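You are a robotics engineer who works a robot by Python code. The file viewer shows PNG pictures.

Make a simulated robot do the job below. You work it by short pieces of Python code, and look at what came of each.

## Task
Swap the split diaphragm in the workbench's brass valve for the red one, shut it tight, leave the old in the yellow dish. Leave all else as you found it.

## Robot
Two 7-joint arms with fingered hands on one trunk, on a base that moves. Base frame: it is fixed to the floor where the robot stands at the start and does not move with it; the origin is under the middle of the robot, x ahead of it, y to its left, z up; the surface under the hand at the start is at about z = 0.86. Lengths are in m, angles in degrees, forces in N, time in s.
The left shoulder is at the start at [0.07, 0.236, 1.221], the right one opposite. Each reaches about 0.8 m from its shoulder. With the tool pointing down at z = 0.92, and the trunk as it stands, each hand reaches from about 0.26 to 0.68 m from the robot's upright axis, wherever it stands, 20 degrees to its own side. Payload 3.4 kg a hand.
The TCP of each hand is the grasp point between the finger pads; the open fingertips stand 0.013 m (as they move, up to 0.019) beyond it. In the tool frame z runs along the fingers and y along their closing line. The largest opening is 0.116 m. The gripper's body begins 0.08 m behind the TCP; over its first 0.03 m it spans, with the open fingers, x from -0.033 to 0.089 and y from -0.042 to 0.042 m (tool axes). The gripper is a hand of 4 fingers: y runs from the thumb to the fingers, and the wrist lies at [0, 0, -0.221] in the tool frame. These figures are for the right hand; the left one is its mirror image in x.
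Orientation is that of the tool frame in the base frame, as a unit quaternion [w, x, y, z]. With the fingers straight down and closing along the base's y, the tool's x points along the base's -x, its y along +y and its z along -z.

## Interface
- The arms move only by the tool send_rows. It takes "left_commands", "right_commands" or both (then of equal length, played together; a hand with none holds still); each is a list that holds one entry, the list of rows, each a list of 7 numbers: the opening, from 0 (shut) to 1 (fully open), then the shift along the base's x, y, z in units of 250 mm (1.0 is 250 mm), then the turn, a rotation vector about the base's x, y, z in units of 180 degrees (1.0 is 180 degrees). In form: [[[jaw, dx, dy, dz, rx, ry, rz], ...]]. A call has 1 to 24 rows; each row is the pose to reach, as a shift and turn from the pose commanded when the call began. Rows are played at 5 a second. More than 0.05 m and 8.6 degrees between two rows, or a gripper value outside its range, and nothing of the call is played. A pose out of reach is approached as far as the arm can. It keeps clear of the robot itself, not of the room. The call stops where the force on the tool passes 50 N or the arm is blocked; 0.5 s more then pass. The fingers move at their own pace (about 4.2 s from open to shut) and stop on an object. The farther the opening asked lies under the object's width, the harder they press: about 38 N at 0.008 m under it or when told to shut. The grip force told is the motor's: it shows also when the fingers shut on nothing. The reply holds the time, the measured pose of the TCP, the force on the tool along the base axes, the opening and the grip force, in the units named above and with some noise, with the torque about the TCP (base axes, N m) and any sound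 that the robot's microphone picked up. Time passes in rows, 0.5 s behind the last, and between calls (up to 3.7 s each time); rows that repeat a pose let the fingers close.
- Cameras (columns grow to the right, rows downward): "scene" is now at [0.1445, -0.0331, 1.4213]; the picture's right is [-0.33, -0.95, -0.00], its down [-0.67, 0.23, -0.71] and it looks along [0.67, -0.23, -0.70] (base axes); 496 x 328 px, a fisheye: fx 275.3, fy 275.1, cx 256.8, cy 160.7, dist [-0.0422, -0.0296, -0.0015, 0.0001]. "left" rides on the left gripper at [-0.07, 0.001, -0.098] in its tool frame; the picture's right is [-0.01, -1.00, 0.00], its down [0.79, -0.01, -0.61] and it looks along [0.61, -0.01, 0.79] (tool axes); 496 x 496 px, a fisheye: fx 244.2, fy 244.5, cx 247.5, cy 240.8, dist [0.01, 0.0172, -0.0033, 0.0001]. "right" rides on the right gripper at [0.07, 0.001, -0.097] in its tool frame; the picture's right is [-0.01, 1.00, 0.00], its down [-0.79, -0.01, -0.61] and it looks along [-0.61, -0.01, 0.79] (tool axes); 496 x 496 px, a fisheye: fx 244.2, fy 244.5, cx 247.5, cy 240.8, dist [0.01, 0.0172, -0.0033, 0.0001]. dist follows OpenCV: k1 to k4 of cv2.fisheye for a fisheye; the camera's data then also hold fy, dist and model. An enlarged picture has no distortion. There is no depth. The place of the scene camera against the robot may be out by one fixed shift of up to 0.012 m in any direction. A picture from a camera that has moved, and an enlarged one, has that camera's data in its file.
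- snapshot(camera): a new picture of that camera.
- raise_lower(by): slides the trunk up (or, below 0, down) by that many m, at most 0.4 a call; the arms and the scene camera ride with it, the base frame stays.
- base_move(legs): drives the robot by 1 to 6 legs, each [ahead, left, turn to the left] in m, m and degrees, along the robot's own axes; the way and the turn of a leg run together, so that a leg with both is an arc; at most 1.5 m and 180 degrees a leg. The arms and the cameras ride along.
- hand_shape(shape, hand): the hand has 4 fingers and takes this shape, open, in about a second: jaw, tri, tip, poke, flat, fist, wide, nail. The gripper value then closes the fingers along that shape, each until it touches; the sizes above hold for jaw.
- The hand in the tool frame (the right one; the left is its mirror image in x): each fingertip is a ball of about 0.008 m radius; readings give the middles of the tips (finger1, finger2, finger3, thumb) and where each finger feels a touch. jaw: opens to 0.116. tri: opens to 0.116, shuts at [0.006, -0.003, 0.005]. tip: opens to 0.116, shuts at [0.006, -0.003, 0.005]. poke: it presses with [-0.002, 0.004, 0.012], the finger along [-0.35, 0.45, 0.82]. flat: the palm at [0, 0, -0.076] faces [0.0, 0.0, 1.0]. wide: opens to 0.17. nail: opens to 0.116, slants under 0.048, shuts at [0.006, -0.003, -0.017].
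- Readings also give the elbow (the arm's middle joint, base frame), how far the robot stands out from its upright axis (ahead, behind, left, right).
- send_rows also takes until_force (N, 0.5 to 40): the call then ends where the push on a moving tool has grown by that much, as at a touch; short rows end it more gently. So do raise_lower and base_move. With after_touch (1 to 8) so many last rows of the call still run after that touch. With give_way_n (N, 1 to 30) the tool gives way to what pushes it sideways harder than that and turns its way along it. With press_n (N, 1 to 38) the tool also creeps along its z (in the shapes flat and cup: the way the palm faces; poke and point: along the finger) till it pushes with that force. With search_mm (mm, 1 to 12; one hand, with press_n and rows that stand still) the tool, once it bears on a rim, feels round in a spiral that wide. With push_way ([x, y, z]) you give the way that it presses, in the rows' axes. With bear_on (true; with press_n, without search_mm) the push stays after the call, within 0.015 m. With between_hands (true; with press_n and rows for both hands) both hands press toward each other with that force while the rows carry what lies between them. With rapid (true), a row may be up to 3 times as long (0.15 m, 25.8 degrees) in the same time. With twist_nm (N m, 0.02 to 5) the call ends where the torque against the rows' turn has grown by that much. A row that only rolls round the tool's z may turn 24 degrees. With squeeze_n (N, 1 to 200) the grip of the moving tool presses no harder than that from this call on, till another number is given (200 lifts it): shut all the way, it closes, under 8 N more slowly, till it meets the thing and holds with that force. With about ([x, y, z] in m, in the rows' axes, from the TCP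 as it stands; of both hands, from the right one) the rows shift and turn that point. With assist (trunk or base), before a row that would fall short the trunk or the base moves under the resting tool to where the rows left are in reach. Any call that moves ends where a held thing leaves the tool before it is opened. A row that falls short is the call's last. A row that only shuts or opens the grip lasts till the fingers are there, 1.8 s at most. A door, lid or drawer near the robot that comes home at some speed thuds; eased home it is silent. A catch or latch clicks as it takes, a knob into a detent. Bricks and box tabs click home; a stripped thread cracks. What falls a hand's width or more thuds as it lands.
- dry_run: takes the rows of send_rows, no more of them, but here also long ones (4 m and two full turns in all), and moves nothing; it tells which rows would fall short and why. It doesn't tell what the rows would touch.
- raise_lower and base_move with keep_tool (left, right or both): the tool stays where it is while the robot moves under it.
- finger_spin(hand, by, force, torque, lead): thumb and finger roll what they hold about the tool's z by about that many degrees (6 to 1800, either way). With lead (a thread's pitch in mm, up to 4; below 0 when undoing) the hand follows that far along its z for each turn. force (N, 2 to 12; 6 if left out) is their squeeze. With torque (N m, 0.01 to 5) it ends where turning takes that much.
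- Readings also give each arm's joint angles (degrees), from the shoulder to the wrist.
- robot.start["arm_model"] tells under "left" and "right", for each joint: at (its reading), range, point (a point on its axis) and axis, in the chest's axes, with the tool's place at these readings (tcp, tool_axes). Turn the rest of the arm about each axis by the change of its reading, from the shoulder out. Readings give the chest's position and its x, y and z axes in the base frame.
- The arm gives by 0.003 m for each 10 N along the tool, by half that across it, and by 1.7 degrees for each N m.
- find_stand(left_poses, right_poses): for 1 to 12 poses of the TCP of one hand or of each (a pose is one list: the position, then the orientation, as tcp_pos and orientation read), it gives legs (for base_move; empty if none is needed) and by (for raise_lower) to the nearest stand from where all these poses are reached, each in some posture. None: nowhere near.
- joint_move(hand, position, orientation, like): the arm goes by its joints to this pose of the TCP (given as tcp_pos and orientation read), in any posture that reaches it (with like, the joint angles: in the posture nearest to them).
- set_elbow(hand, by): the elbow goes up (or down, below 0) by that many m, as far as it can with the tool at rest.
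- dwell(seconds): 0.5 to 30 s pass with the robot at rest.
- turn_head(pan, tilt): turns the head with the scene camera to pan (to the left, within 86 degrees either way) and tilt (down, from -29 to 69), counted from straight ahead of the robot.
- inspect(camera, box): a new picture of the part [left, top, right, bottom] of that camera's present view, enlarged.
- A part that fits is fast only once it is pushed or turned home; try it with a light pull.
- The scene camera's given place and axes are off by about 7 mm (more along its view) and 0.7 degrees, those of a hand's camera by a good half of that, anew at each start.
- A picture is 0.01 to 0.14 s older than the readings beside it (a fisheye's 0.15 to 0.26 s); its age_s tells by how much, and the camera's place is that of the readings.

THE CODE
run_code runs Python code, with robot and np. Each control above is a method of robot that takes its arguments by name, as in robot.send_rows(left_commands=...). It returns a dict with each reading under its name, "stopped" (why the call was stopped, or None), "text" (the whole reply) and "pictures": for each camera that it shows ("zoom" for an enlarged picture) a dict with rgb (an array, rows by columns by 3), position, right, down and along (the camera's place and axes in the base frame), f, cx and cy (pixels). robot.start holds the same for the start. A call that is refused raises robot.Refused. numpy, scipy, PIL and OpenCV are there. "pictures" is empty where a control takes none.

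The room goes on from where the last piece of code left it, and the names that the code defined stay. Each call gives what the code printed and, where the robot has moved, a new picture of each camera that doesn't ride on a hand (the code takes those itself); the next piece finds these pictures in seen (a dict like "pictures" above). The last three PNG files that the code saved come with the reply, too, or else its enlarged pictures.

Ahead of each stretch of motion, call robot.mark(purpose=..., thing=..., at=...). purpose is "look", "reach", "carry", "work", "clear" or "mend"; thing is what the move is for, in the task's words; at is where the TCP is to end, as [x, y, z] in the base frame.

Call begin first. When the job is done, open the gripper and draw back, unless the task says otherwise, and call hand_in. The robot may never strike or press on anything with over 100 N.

Request:
begin()

```text
The code runs in /workdir/runs/start0.
clock: 0.0
left_tcp_pos: [0.4753, -0.0046, 1.0819]
left_orientation: [-0.001, 0.001, 1.0, 0.001]
left_force: [0.1, -0.8, -0.3]
left_moment: [0.0, 0.02, -0.02]
left_opening: 0.116
left_finger_force: 0.0
left_shape: jaw
left_fingertips: [[-0.0196, 0.0656, 0.0046], [0.019, 0.0661, 0.0043], [0.019, -0.0659, 0.0055], [-0.0188, -0.0657, 0.0048]]
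left_joint angles: [93.6, 12.1, -79.7, 81.3, -88.3, 101.4, -20.3]
left_elbow: [0.3425, 0.2666, 1.2435]
right_tcp_pos: [0.4014, -0.3221, 1.048]
right_orientation: [0.0, 0.0, 1.0, 0.001]
right_force: [0.5, 0.2, 0.0]
right_moment: [-0.04, -0.04, 0.01]
right_opening: 0.1158
right_finger_force: 0.0
right_shape: jaw
right_fingertips: [[0.0192, 0.0665, 0.0048], [-0.0186, 0.0664, 0.0053], [-0.0194, -0.066, 0.0052], [0.0178, -0.0661, 0.0056]]
right_joint angles: [-23.5, 115.1, 23.6, 119.1, 109.3, -77.3, -52.9]
right_elbow: [0.1459, -0.479, 1.3231]
trunk travel left (down, up): [-0.728, 0.212]
robot x, y, heading: [-0.0045, 0.0009, -0.2]
stands out: [0.572, 0.263, 0.33, 0.557]
chest position: [0.0038, -0.0013, 1.221]
chest axes: [[1.0, 0.0, -0.0027], [0.0, 1.0, 0.0013], [0.0027, -0.0013, 1.0]]
head pan, tilt: [-19.0, 44.7]
at 0 s; pictures: scene
```

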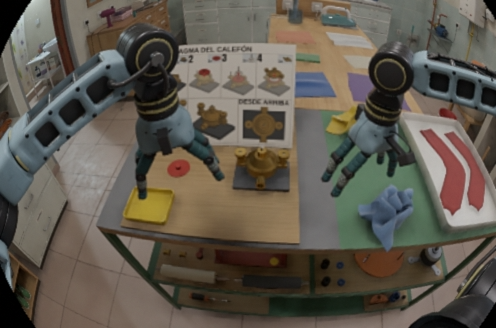

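```python
from PIL import Image
import cv2
def save(p,name,scale=1):
    im=Image.fromarray(p['rgb'])
    if scale!=1: im=im.resize((int(im.width*scale),int(im.height*scale)),Image.LANCZOS)
    im.save(name)
print(robot.start.keys())
r=robot.inspect(camera='scene',box=[170,35,305,155]); z1=r['pictures']['zoom']; print(z1['rgb'].shape, {k:v for k,v in z1.items() if k!='rgb'}); save(z1,'a.png')
r=robot.inspect(camera='scene',box=[222,130,302,200]); z2=r['pictures']['zoom']; save(z2,'b.png')
r=robot.inspect(camera='scene',box=[110,140,220,235]); z3=r['pictures']['zoom']; save(z3,'c.png')
print(r['text'])
```

```text
dict_keys(['stopped', 'text', 'clock', 'left_tcp_pos', 'left_orientation', 'left_force', 'left_moment', 'left_opening', 'left_finger_force', 'left_shape', 'left_fingertips', 'left_joint angles', 'left_elbow', 'right_tcp_pos', 'right_orientation', 'right_force', 'right_moment', 'right_opening', 'right_finger_force', 'right_shape', 'right_fingertips', 'right_joint angles', 'right_elbow', 'trunk travel left (down, up)', 'robot x, y, heading', 'stands out', 'chest position', 'chest axes', 'head pan, tilt', 'pictures', 'arm_model'])
(496, 496, 3) {'position': array([ 0.1445, -0.0331,  1.4213]), 'right': array([-3.254e-01, -9.456e-01, -3.000e-04]), 'down': array([-0.6665,  0.2296, -0.7093]), 'along': array([ 0.6707, -0.2306, -0.705 ]), 'f': 897.2, 'cx': 322.4, 'cy': 490.8, 'age_s': 0.193}
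3.69 times; it has an f, cx and cy of its own
at 0 s; pictures: a.png, b.png, c.png
```

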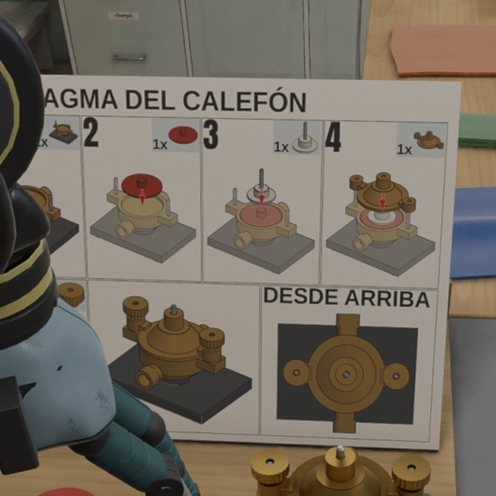

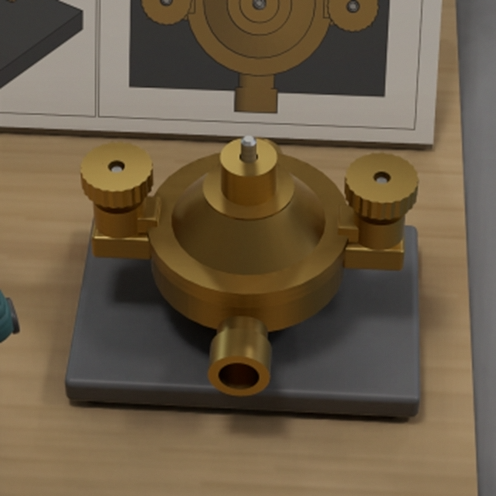

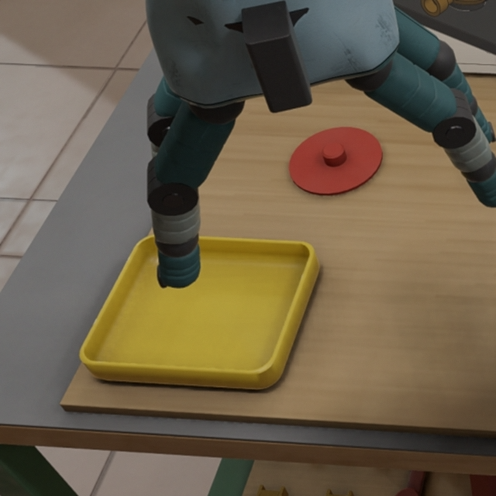

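```python
r=robot.inspect(camera='scene',box=[190,55,250,100]); save(r['pictures']['zoom'],'a.png',2)
r=robot.inspect(camera='scene',box=[240,55,300,100]); save(r['pictures']['zoom'],'b.png',2)
L0=robot.snapshot(camera='left')['pictures']['left']; R0=robot.snapshot(camera='right')['pictures']['right']
Image.fromarray(np.hstack([L0['rgb'],R0['rgb']])).resize((1984,992),Image.LANCZOS).save('c.png')
for p in (L0,R0,robot.start['pictures']['scene']): print({k:v for k,v in p.items() if k!='rgb'})
print(robot.start['arm_model'])
```

```text
{'position': array([ 0.5457, -0.0031,  1.1782]), 'right': array([ 8.5e-03, -1.0e+00, -9.0e-04]), 'down': array([-0.7956, -0.0073,  0.6057]), 'along': array([-0.6058, -0.0045, -0.7956]), 'f': 244.2, 'cx': 247.5, 'cy': 240.8, 'fy': 244.5, 'dist': array([ 0.01  ,  0.0172, -0.0033,  0.0001]), 'model': 'fisheye', 'age_s': 0.218}
{'position': array([ 0.3326, -0.3221,  1.1442]), 'right': array([0.0085, 1.    , 0.0029]), 'down': array([ 0.795 , -0.0085,  0.6066]), 'along': array([ 0.6066, -0.0029, -0.795 ]), 'f': 244.2, 'cx': 247.5, 'cy': 240.8, 'fy': 244.5, 'dist': array([ 0.01  ,  0.0172, -0.0033,  0.0001]), 'model': 'fisheye', 'age_s': 0.222}
{'position': array([ 0.1445, -0.0331,  1.4213]), 'right': array([-3.254e-01, -9.456e-01, -3.000e-04]), 'down': array([-0.6665,  0.2296, -0.7093]), 'along': array([ 0.6707, -0.2306, -0.705 ]), 'f': 275.3, 'cx': 256.8, 'cy': 160.7, 'fy': 275.1, 'dist': array([-0.0422, -0.0296, -0.0015,  0.0001]), 'model': 'fisheye', 'age_s': 0.193}
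{'left': {'at': [93.57, 12.09, -79.7, 81.28, -88.33, 101.38, -20.32], 'range': [[-66.0, 170.0], [-23.0, 147.0], [-147.0, 147.0], [2.0, 144.0], [-164.0, 164.0], [-115.0, 115.0], [-172.0, 172.0]], 'point': [[0.0667, 0.1707, 0.0001], [0.0667, 0.2376, 0.0], [0.1468, 0.2548, 0.0052], [0.3392, 0.2673, 0.0228], [0.399, 0.1882, 0.0432], [0.469, -0.0014, 0.0846], [0.4694, -0.0015, 0.0296]], 'axis': [[0.0, -1.0, 0.0013], [-0.0649, 0.0013, 0.9979], [-0.9758, -0.2094, -0.0632], [0.1012, -0.1761, -0.9792], [-0.3396, 0.919, -0.2004], [0.9376, 0.3476, 0.0047], [-0.0055, 0.0013, 1.0]], 'slides': [False, False, False, False, False, False, False], 'tcp': [0.4703, -0.0017, -0.1368], 'tool_axes': [[-1.0, -0.0004, -0.0055], [-0.0004, 1.0, -0.0013], [0.0055, -0.0013, -1.0]]}, 'right': {'at': [-23.48, 115.1, 23.58, 119.08, 109.33, -77.34, -52.92], 'range': [[-66.0, 170.0], [-23.0, 147.0], [-147.0, 147.0], [2.0, 144.0], [-164.0, 164.0], [-115.0, 115.0], [-172.0, 172.0]], 'point': [[0.0667, -0.1676, 0.0005], [0.0667, -0.2345, 0.0006], [0.0805, -0.3088, 0.0326], [0.1409, -0.4772, 0.1065], [0.2345, -0.4404, 0.0949], [0.3953, -0.319, 0.0502], [0.3956, -0.3191, -0.0048]], 'axis': [[0.0, -1.0, 0.0013], [-0.9183, 0.0005, 0.3959], [0.1679, -0.9051, 0.3906], [-0.0387, 0.3899, 0.92], [0.7792, 0.5882, -0.2165], [0.6031, -0.7977, 0.0036], [0.0043, -0.0013, -1.0]], 'slides': [False, False, False, False, False, False, False], 'tcp': [0.3963, -0.3193, -0.1712], 'tool_axes': [[-1.0, -0.0003, -0.0043], [-0.0003, 1.0, -0.0013], [0.0043, -0.0013, -1.0]]}}
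at 0 s; pictures: a.png, b.png, c.png
```

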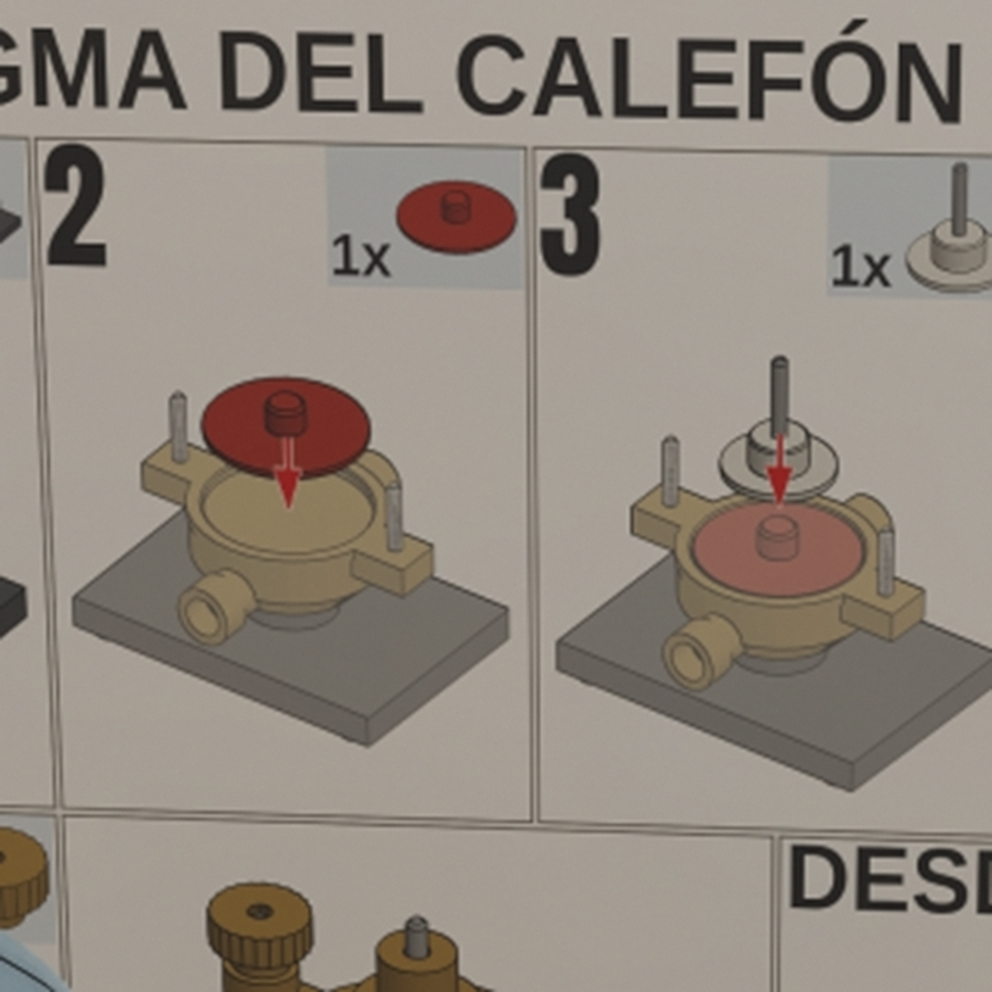

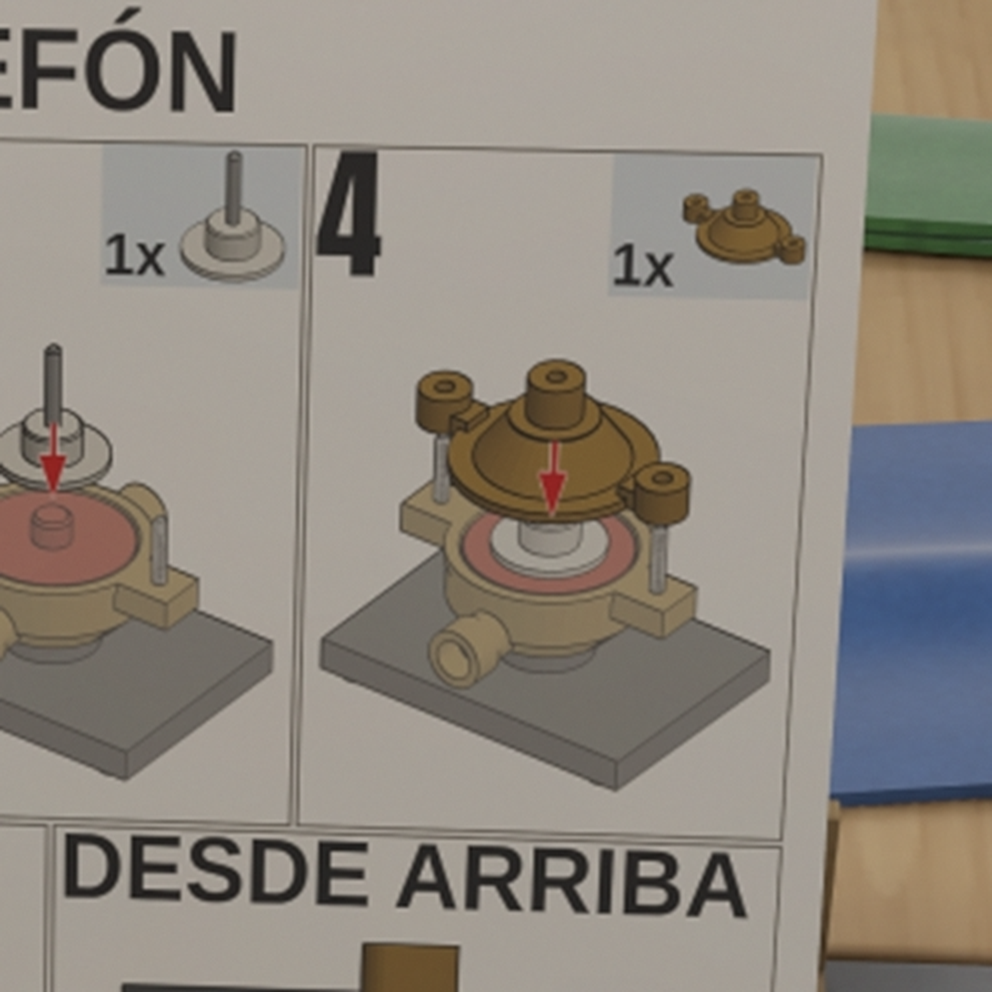

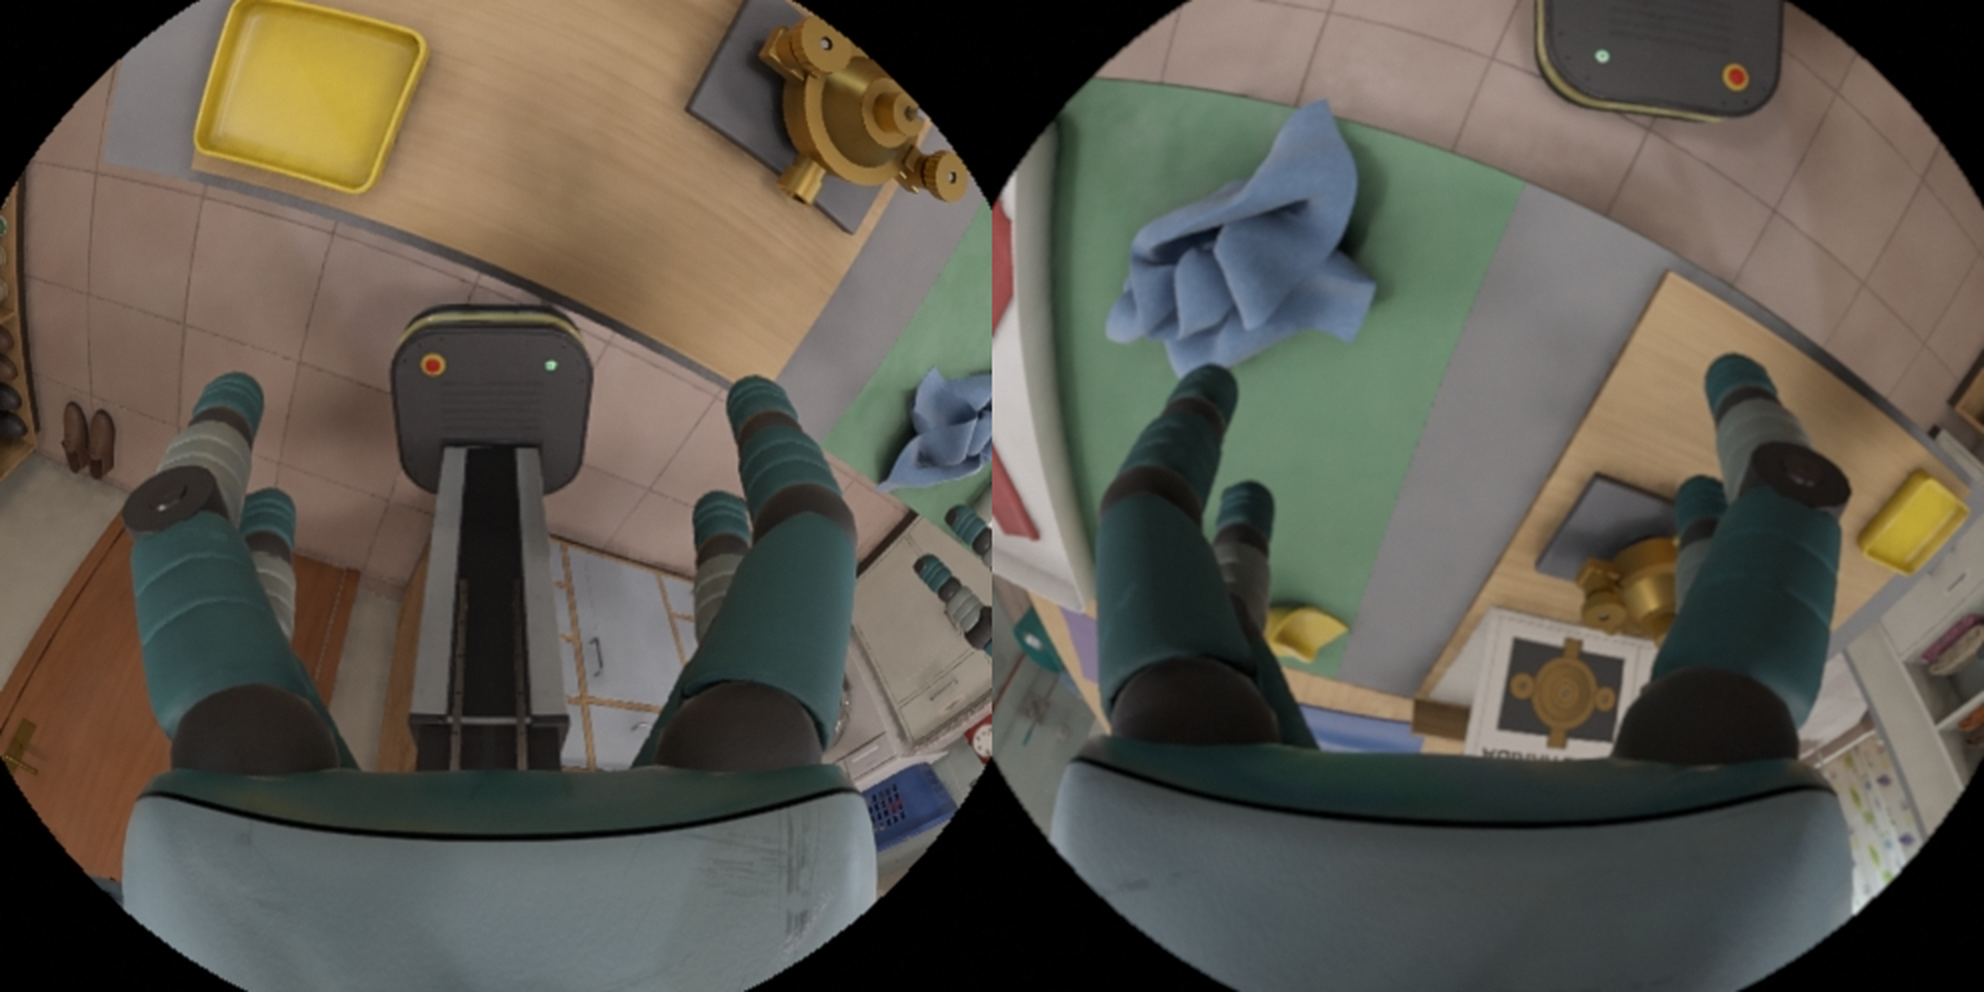

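```python
from scipy.spatial.transform import Rotation as Rot
from scipy.optimize import least_squares
from PIL import ImageDraw
np.set_printoptions(precision=4,suppress=True,linewidth=160)
def ray(p,u,v):
    fy=p.get('fy',p['f'])
    x=(u-p['cx'])/p['f']; y=(v-p['cy'])/fy
    if p.get('model')=='fisheye':
        td=np.hypot(x,y); k=p['dist']; t=td
        for _ in range(30):
            t=t-(t*(1+k[0]*t**2+k[1]*t**4+k[2]*t**6+k[3]*t**8)-td)/(1+3*k[0]*t**2+5*k[1]*t**4+7*k[2]*t**6+9*k[3]*t**8)
        d=np.array([np.sin(t)*x/max(td,1e-9),np.sin(t)*y/max(td,1e-9),np.cos(t)])
    else: d=np.array([x,y,1.])
    d=d[0]*np.array(p['right'])+d[1]*np.array(p['down'])+d[2]*np.array(p['along'])
    return np.array(p['position']),d/np.linalg.norm(d)
def proj(p,X):
    X=np.atleast_2d(X)-np.array(p['position'])
    x=X@np.array(p['right']);y=X@np.array(p['down']);z=X@np.array(p['along'])
    fy=p.get('fy',p['f'])
    if p.get('model')=='fisheye':
        r=np.hypot(x,y);t=np.arctan2(r,z);k=p['dist'];td=t*(1+k[0]*t**2+k[1]*t**4+k[2]*t**6+k[3]*t**8)
        return np.c_[p['cx']+p['f']*td*x/r,p['cy']+fy*td*y/r]
    return np.c_[p['cx']+p['f']*x/z,p['cy']+fy*y/z]
def onz(p,u,v,z):
    o,d=ray(p,u,v); return o+d*(z-o[2])/d[2]
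def tri(*obs):
    A=np.zeros((3,3));b=np.zeros(3);rs=[ray(*o) for o in obs]
    for o,d in rs:
        M=np.eye(3)-np.outer(d,d);A+=M;b+=M@o
    X=np.linalg.solve(A,b)
    return X,[round(float(np.linalg.norm(np.cross(X-o,d))),4) for o,d in rs]
def zoom(cam,box,name=None,scale=2):
    p=robot.inspect(camera=cam,box=[int(b) for b in box])['pictures']['zoom']
    if name: save(p,name,scale)
    return p
zS=zoom('scene',[227,130,299,202],'a.png')
zL=zoom('left',[340,0,490,130],'b.png')
zR=zoom('right',[262,230,362,330],'c.png')
for p in (zS,zL,zR): print({k:v for k,v in p.items() if k!='rgb'})
```

```text
{'position': array([ 0.1445, -0.0331,  1.4213]), 'right': array([-0.3254, -0.9456, -0.0003]), 'down': array([-0.6665,  0.2296, -0.7093]), 'along': array([ 0.6707, -0.2306, -0.705 ]), 'f': 1850.3, 'cx': 205.2, 'cy': 211.3, 'age_s': 0.193}
{'position': array([ 0.5457, -0.0031,  1.1782]), 'right': array([ 0.0085, -1.    , -0.0009]), 'down': array([-0.7956, -0.0073,  0.6057]), 'along': array([-0.6058, -0.0045, -0.7956]), 'f': 288.8, 'cx': -123.5, 'cy': 619.1, 'age_s': 0.218}
{'position': array([ 0.3326, -0.3221,  1.1442]), 'right': array([0.0085, 1.    , 0.0029]), 'down': array([ 0.795 , -0.0085,  0.6066]), 'along': array([ 0.6066, -0.0029, -0.795 ]), 'f': 1055.3, 'cx': -62.8, 'cy': 55.5, 'age_s': 0.222}
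at 0 s; pictures: a.png, b.png, c.png
```

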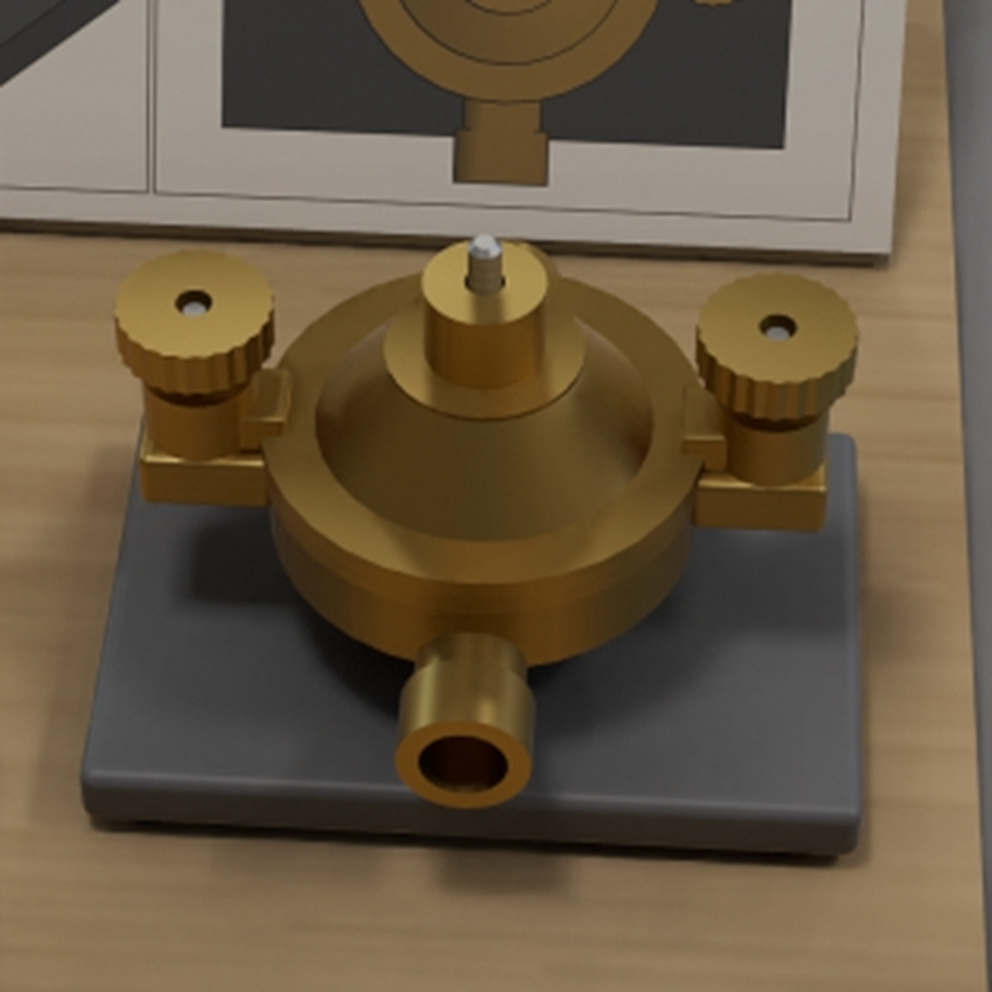

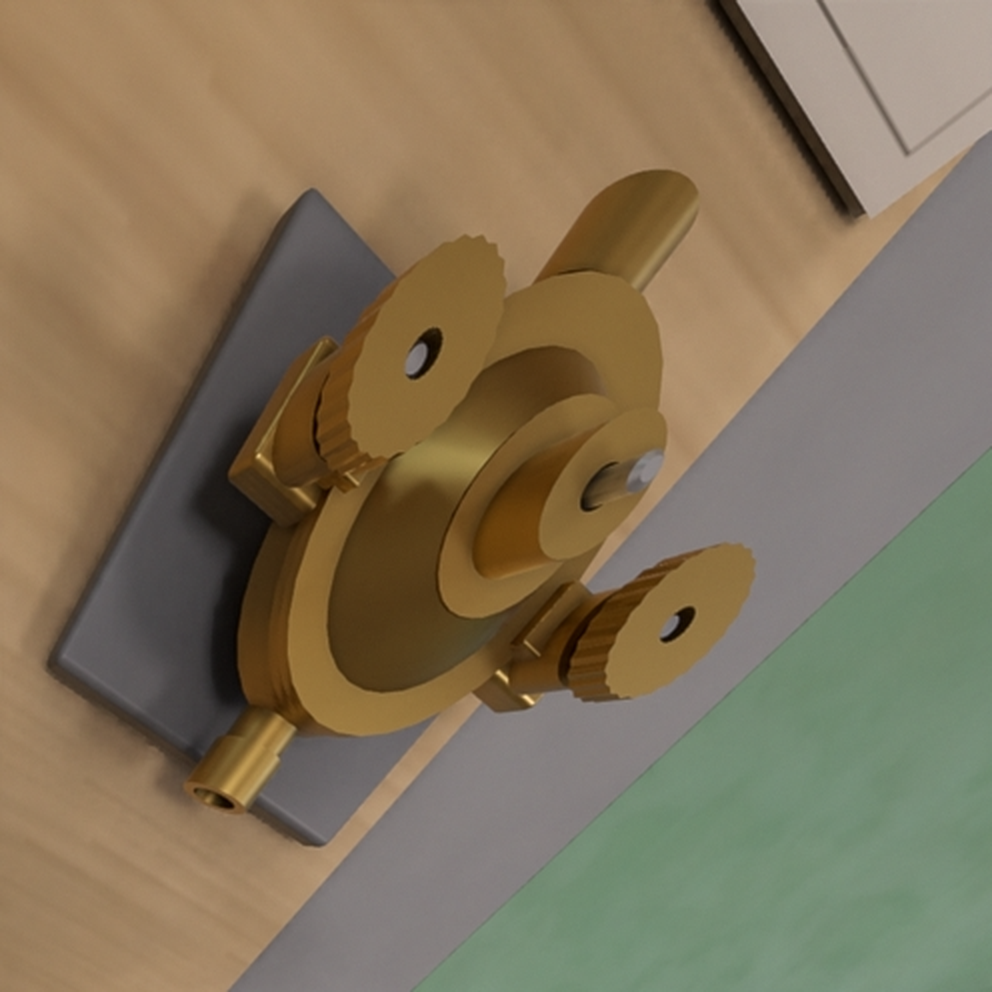

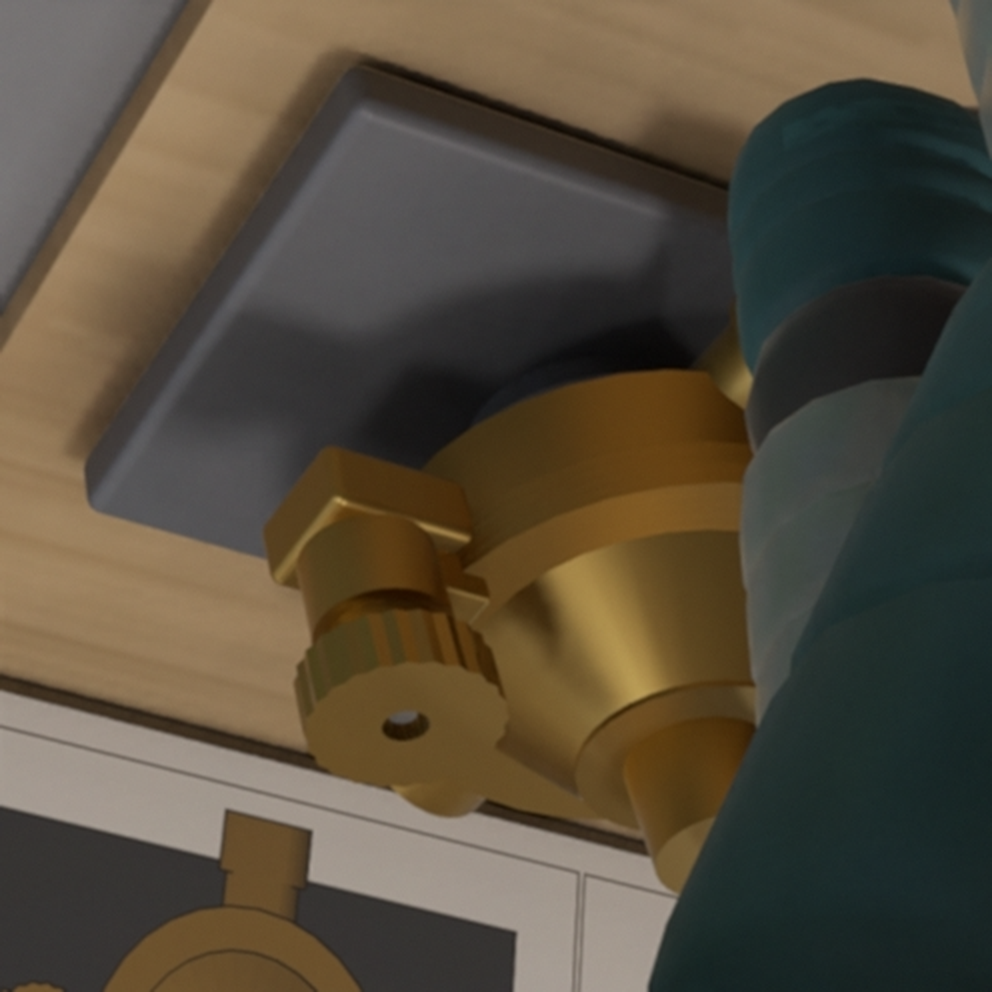

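```python
def h(p,U,V,s=2): return (p,(U+.5)/s-.5,(V+.5)/s-.5)
print('nutL',tri(h(zS,194,302),h(zL,423,353)))
print('nutR SL',tri(h(zS,778,327),h(zL,678,625)))
print('nutR LR',tri(h(zR,405,724),h(zL,678,625)))
print('nutR SR',tri(h(zR,405,724),h(zS,778,327)))
print('nutR all',tri(h(zR,405,724),h(zS,778,327),h(zL,678,625)))
print('pin top',tri(h(zS,485,241),h(zL,651,467)))
print('boss top',tri(h(zS,485,281),h(zL,602,486)))
print('plate FL',tri(h(zS,86,775),h(zL,55,661)))
print('plate FR',tri(h(zS,857,812),h(zL,322,842),h(zR,365,106)))
S0=robot.start['pictures']['scene']
print('board corner FR', tri((S0,299,242),(L0,386,197),(R0,338,136)))
for n,uv in dict(nutL_l=(115,305),nutL_r=(274,305),boss_l=(422,281),boss_r=(548,281)).items(): print(n,onz(*h(zS,*uv),0.95))
print('red',onz(z3,336,160,0.862),onz(z3,290,170,0.862),onz(z3,383,150,0.862))
print('dish',[onz(z3,*uv,0.875) for uv in [(80,362),(272,382),(318,243),(145,236)]])
```

```text
nutL (array([ 0.6284, -0.1556,  0.9548]), [0.003, 0.003])
nutR SL (array([ 0.5867, -0.2549,  0.9548]), [0.003, 0.003])
nutR LR (array([ 0.5848, -0.2479,  0.9579]), [0.0005, 0.0005])
nutR SR (array([ 0.5773, -0.2512,  0.9659]), [0.0016, 0.0016])
nutR all (array([ 0.5842, -0.2506,  0.959 ]), [0.0021, 0.0045, 0.003])
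pin top (array([ 0.6079, -0.2053,  0.9724]), [0.003, 0.003])
boss top (array([ 0.6077, -0.2053,  0.9629]), [0.0029, 0.0029])
plate FL (array([ 0.5883, -0.1177,  0.8795]), [0.0038, 0.0038])
plate FR (array([ 0.5325, -0.2489,  0.8814]), [0.0057, 0.0039, 0.0025])
board corner FR (array([ 0.3934, -0.2191,  0.8673]), [0.0014, 0.004, 0.0036])
nutL_l [ 0.6404 -0.1452  0.95  ]
nutL_r [ 0.6308 -0.1733  0.95  ]
boss_l [ 0.628  -0.2016  0.95  ]
boss_r [ 0.6203 -0.2239  0.95  ]
red [0.7201 0.0073 0.862 ] [0.7208 0.0413 0.862 ] [ 0.719  -0.0281  0.862 ]
dish [array([0.5834, 0.1789, 0.875 ]), array([0.5301, 0.0675, 0.875 ]), array([0.6312, 0.0282, 0.875 ]), array([0.6764, 0.1405, 0.875 ])]
at 0 s; pictures: none, as the robot has not moved
```

```python
print('estop',tri((L0,216,182),(R0,372,38)))
X,_=tri((L0,216,182),(R0,372,38))
print('base front',onz(L0,245,153,X[2]-0.02),onz(L0,245,153,0.1), 'corners', onz(L0,203,160,0.15),onz(L0,288,160,0.15))
print('bench edge',[onz(S0,*uv,0.86) for uv in [(97,224),(200,243),(300,249),(400,245)]])
print('card BR',tri(h(zS,890,257),h(zL,868,215)))
print('card inner BR',tri(h(zS,851,219),h(zL,907,153)))
print('leg foot', onz(S0,178,308,0.0),onz(S0,300,316,0.1))
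def qdown(yaw):
    q=(Rot.from_euler('z',yaw,degrees=True)*Rot.from_quat([0,1,0,0])).as_quat(); return [q[3],q[0],q[1],q[2]]
def pose(p,yaw): return [float(x) for x in list(p)+qdown(yaw)]
for yl,yr in [(-23,-23),(-113,67),(67,-113)]:
    r=robot.find_stand(left_poses=[pose([0.72,0.01,0.87],yl),pose([0.605,0.10,0.88],yl),pose([0.606,-0.2,0.92],yl),pose([0.606,-0.2,1.02],yl),pose([0.627,-0.15,1.0],yl)],right_poses=[pose([0.585,-0.25,0.95],yr),pose([0.606,-0.2,1.03],yr),pose([0.46,-0.2,0.87],yr)])
    print(yl,yr,r['text'])
```

```text
estop (array([0.1269, 0.1294, 0.2199]), [0.0021, 0.0021])
base front [0.2513 0.0054 0.1999] [0.2212 0.0063 0.1   ] corners [0.2063 0.1903 0.15  ] [ 0.2089 -0.1826  0.15  ]
bench edge [array([0.5897, 0.2696, 0.86  ]), array([ 0.4657, -0.0045,  0.86  ]), array([ 0.3775, -0.2168,  0.86  ]), array([ 0.2804, -0.457 ,  0.86  ])]
card BR (array([ 0.6868, -0.3314,  0.8627]), [0.0035, 0.0035])
card inner BR (array([ 0.6929, -0.3238,  0.8706]), [0.0039, 0.0039])
leg foot [0.5896 0.2535 0.    ] [ 0.3419 -0.3182  0.1   ]
-23 -23 legs: [[0.15, 0.0, 0.0], [0.0, 0.0, -15.0]]
by: 0.0
-113 67 legs: [[0.15, 0.0, 0.0], [0.0, 0.0, -15.0]]
by: 0.0
67 -113 legs: [[0.15, 0.0, 0.0], [0.0, 0.0, -15.0]]
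by: 0.0
at 0 s; pictures: scene
```

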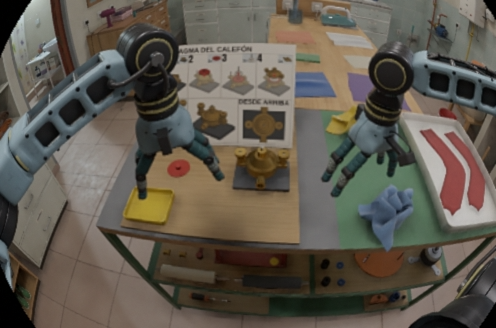

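```python
robot.mark(purpose='reach',thing='brass valve',at=[0.575,-0.168,1.082])
r=robot.base_move(legs=[[0.132,0.045,-22.5]]); print(r['text'])
robot.mark(purpose='look',thing='brass valve',at=[float(x) for x in r['left_tcp_pos']])
r=robot.turn_head(pan=6,tilt=50); print(r['text'])
last=r
L1=robot.snapshot(camera='left')['pictures']['left']; R1=robot.snapshot(camera='right')['pictures']['right']
Image.fromarray(np.hstack([L1['rgb'],R1['rgb']])).resize((1984,992),Image.LANCZOS).save('c.png')
```

```text
clock: 2.3
left_tcp_pos: [0.5749, -0.1671, 1.0825]
left_orientation: [-0.001, 0.195, 0.981, 0.001]
left_force: [0.2, -0.9, -0.7]
left_moment: [0.0, -0.02, -0.01]
left_opening: 0.116
left_finger_force: 0.0
left_shape: jaw
left_fingertips: [[-0.0196, 0.0656, 0.0046], [0.019, 0.0661, 0.0043], [0.019, -0.0659, 0.0055], [-0.0188, -0.0657, 0.0048]]
left_joint angles: [93.6, 12.0, -79.7, 81.2, -88.3, 101.4, -20.3]
left_elbow: [0.5541, 0.1314, 1.2425]
right_tcp_pos: [0.3855, -0.4319, 1.0476]
right_orientation: [-0.001, 0.194, 0.981, 0.002]
right_force: [-0.2, -0.2, -0.2]
right_moment: [0.01, 0.02, -0.03]
right_opening: 0.1158
right_finger_force: 0.1
right_shape: jaw
right_fingertips: [[0.0192, 0.0665, 0.0048], [-0.0186, 0.0664, 0.0053], [-0.0194, -0.066, 0.0052], [0.0178, -0.0661, 0.0056]]
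right_joint angles: [-23.5, 115.1, 23.6, 119.1, 109.4, -77.4, -53.0]
right_elbow: [0.0852, -0.479, 1.3252]
trunk travel left (down, up): [-0.728, 0.212]
robot x, y, heading: [0.1326, 0.0165, -22.5]
stands out: [0.571, 0.263, 0.33, 0.557]
chest position: [0.1386, 0.0171, 1.2211]
chest axes: [[0.9243, -0.3816, -0.0022], [0.3816, 0.9243, 0.0013], [0.0015, -0.002, 1.0]]
head pan, tilt: [-19.0, 44.7]
clock: 3.6
left_tcp_pos: [0.5754, -0.1672, 1.0821]
left_orientation: [-0.001, 0.195, 0.981, 0.001]
left_force: [0.3, -0.8, 1.0]
left_moment: [-0.01, -0.02, 0.04]
left_opening: 0.116
left_finger_force: 0.1
left_shape: jaw
left_fingertips: [[-0.0196, 0.0656, 0.0046], [0.019, 0.0661, 0.0043], [0.019, -0.0659, 0.0055], [-0.0188, -0.0657, 0.0048]]
left_joint angles: [93.6, 12.0, -79.7, 81.2, -88.3, 101.4, -20.3]
left_elbow: [0.5541, 0.1314, 1.2425]
right_tcp_pos: [0.386, -0.4321, 1.0474]
right_orientation: [-0.001, 0.194, 0.981, 0.002]
right_force: [0.3, 0.7, 0.4]
right_moment: [0.03, -0.01, 0.0]
right_opening: 0.1158
right_finger_force: 0.0
right_shape: jaw
right_fingertips: [[0.0192, 0.0665, 0.0048], [-0.0186, 0.0664, 0.0053], [-0.0194, -0.066, 0.0052], [0.0178, -0.0661, 0.0056]]
right_joint angles: [-23.5, 115.1, 23.6, 119.1, 109.4, -77.4, -53.0]
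right_elbow: [0.0861, -0.477, 1.323]
trunk travel left (down, up): [-0.728, 0.212]
robot x, y, heading: [0.1326, 0.0165, -22.5]
stands out: [0.572, 0.263, 0.33, 0.557]
chest position: [0.1381, 0.0151, 1.2204]
chest axes: [[0.9243, -0.3817, -0.0027], [0.3817, 0.9243, 0.0013], [0.002, -0.0022, 1.0]]
head pan, tilt: [6.0, 50.1]
at 4 s; pictures: scene, c.png
```

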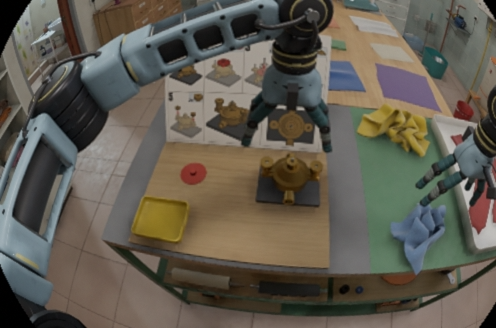

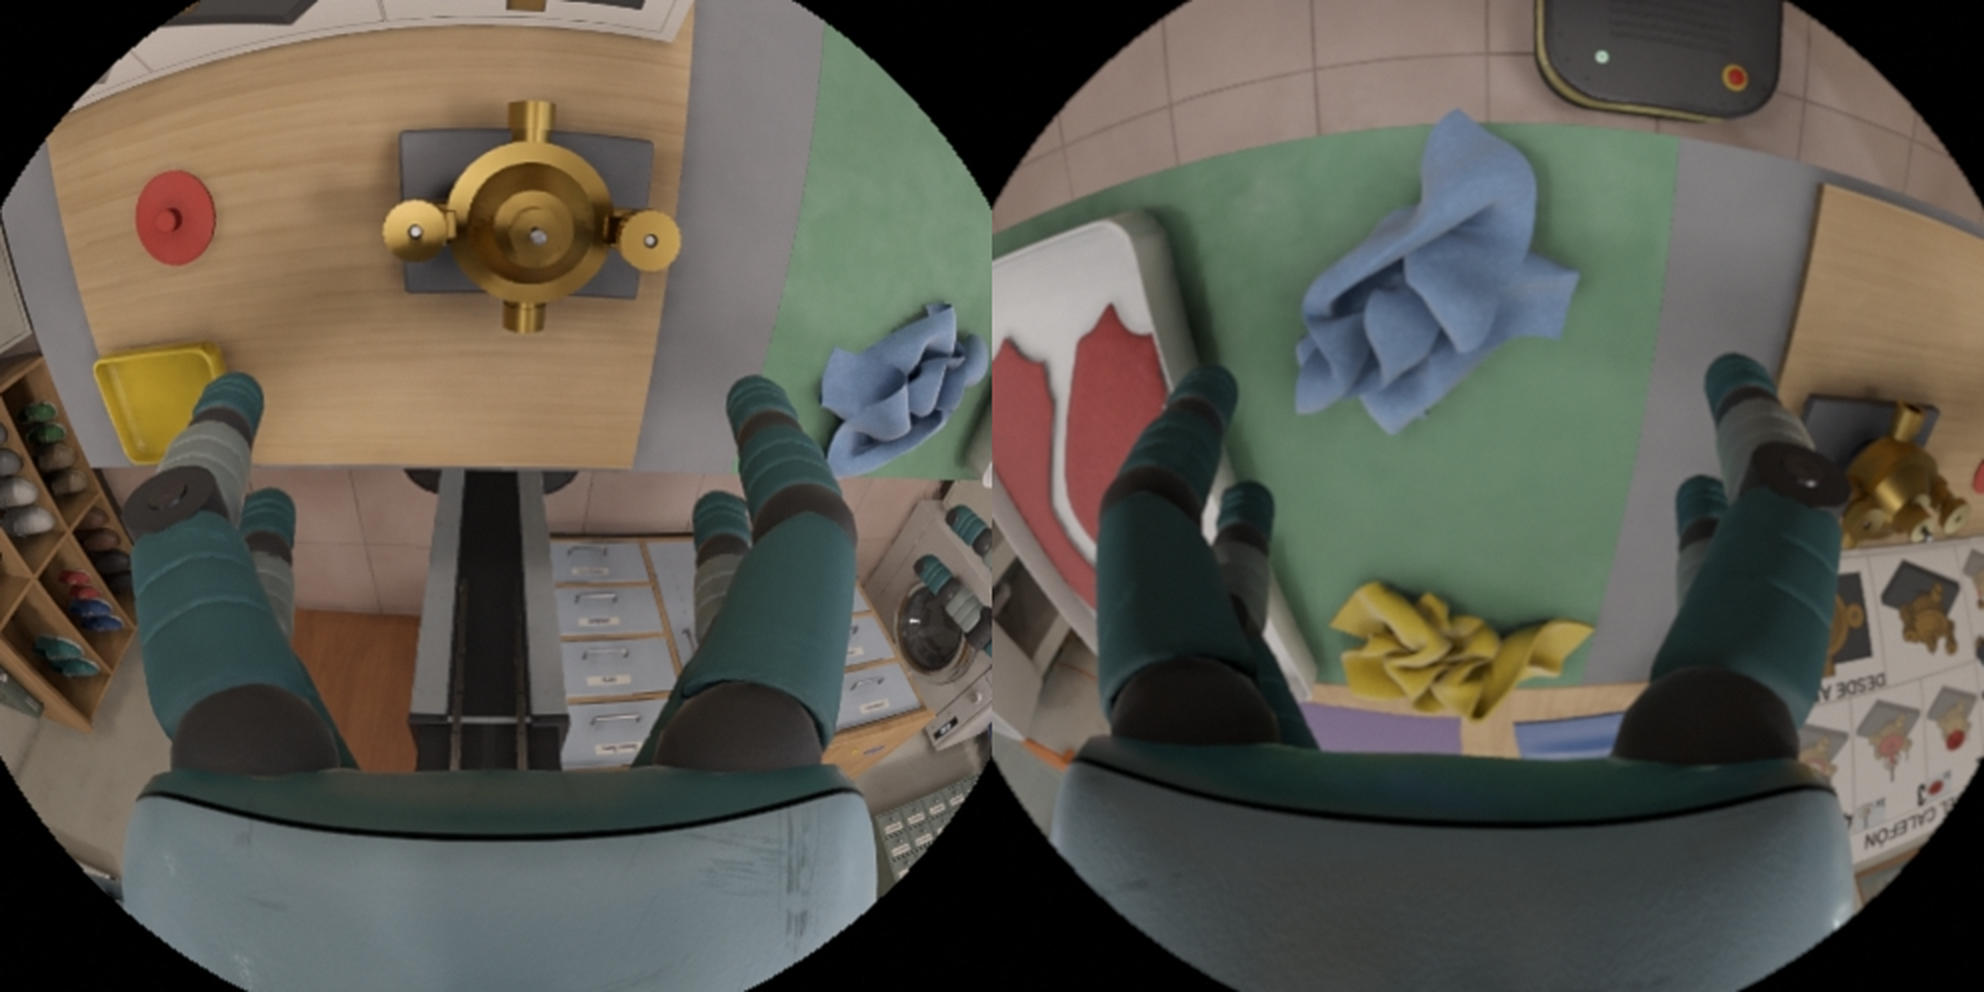

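```python
zc=zoom('scene',[160,85,220,145],'a.png')
zL1=zoom('left',[186,40,346,175],'b.png')
zS1=zoom('scene',[252,138,328,214],'c.png')
```

```text
at 4 s; pictures: a.png, b.png, c.png
```

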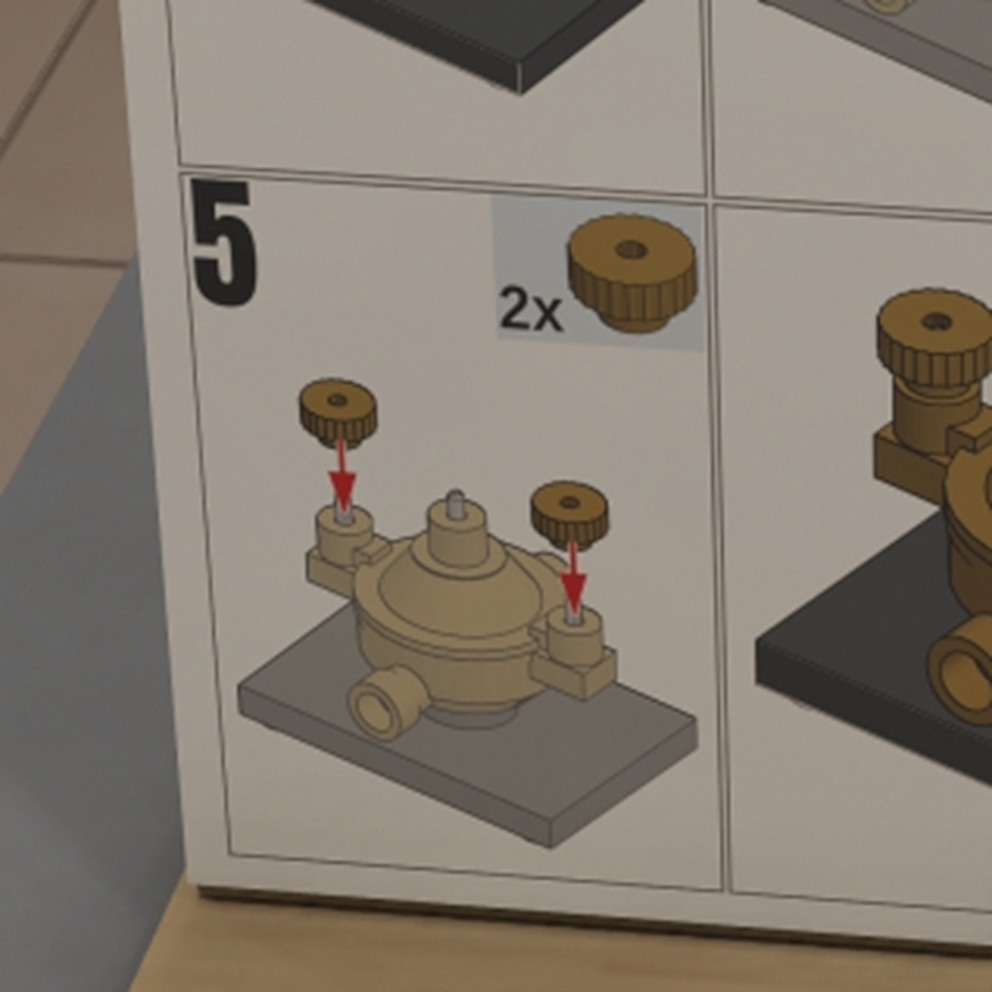

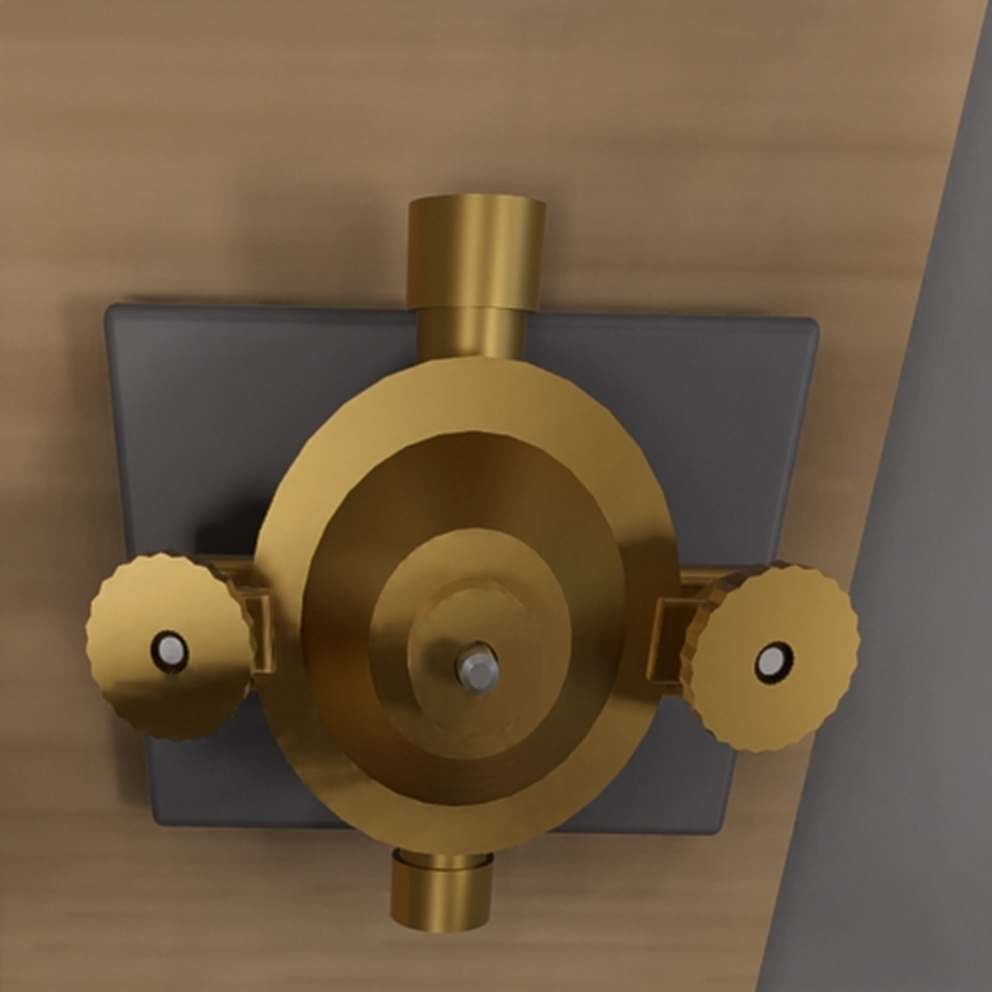

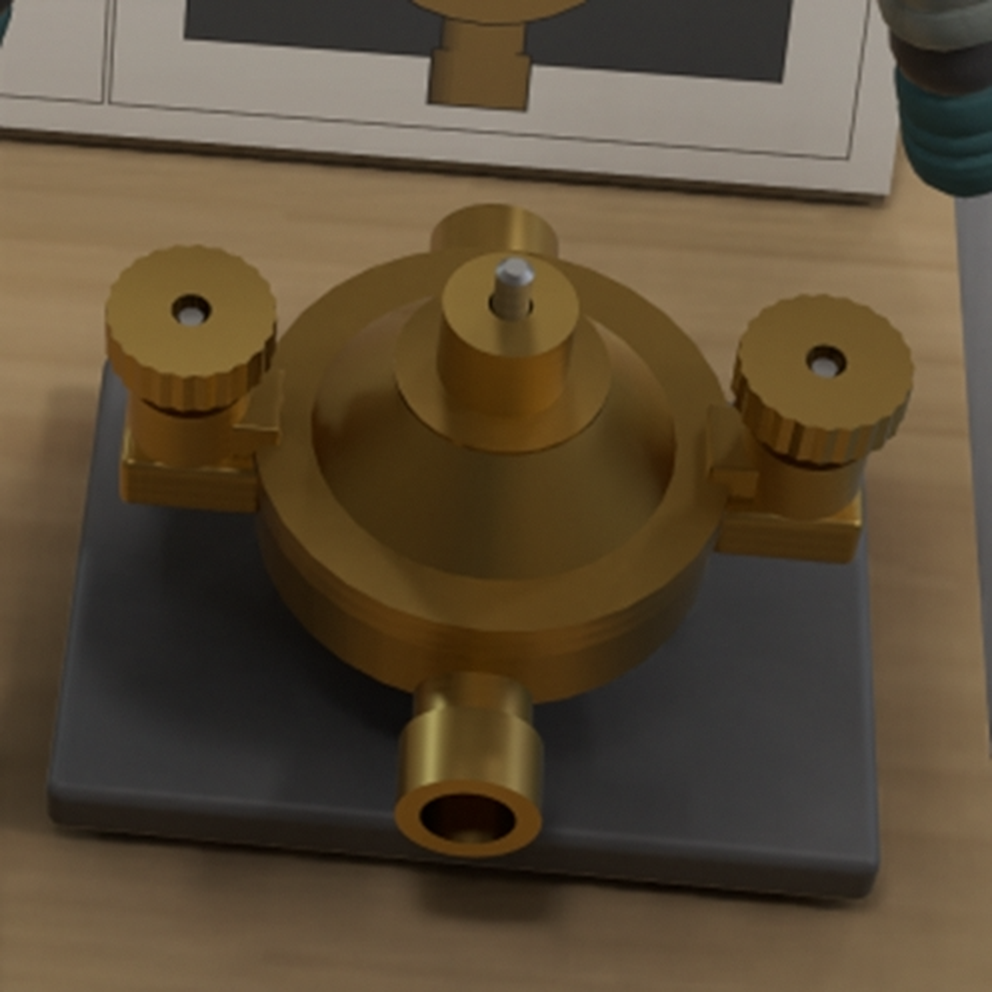

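```python
zLred=zoom('left',[55,75,125,145],'a.png')
zSred=zoom('scene',[170,150,218,198],'b.png')
zR1=zoom('right',[400,190,496,286],'c.png')
```

```text
at 4 s; pictures: a.png, b.png, c.png
```

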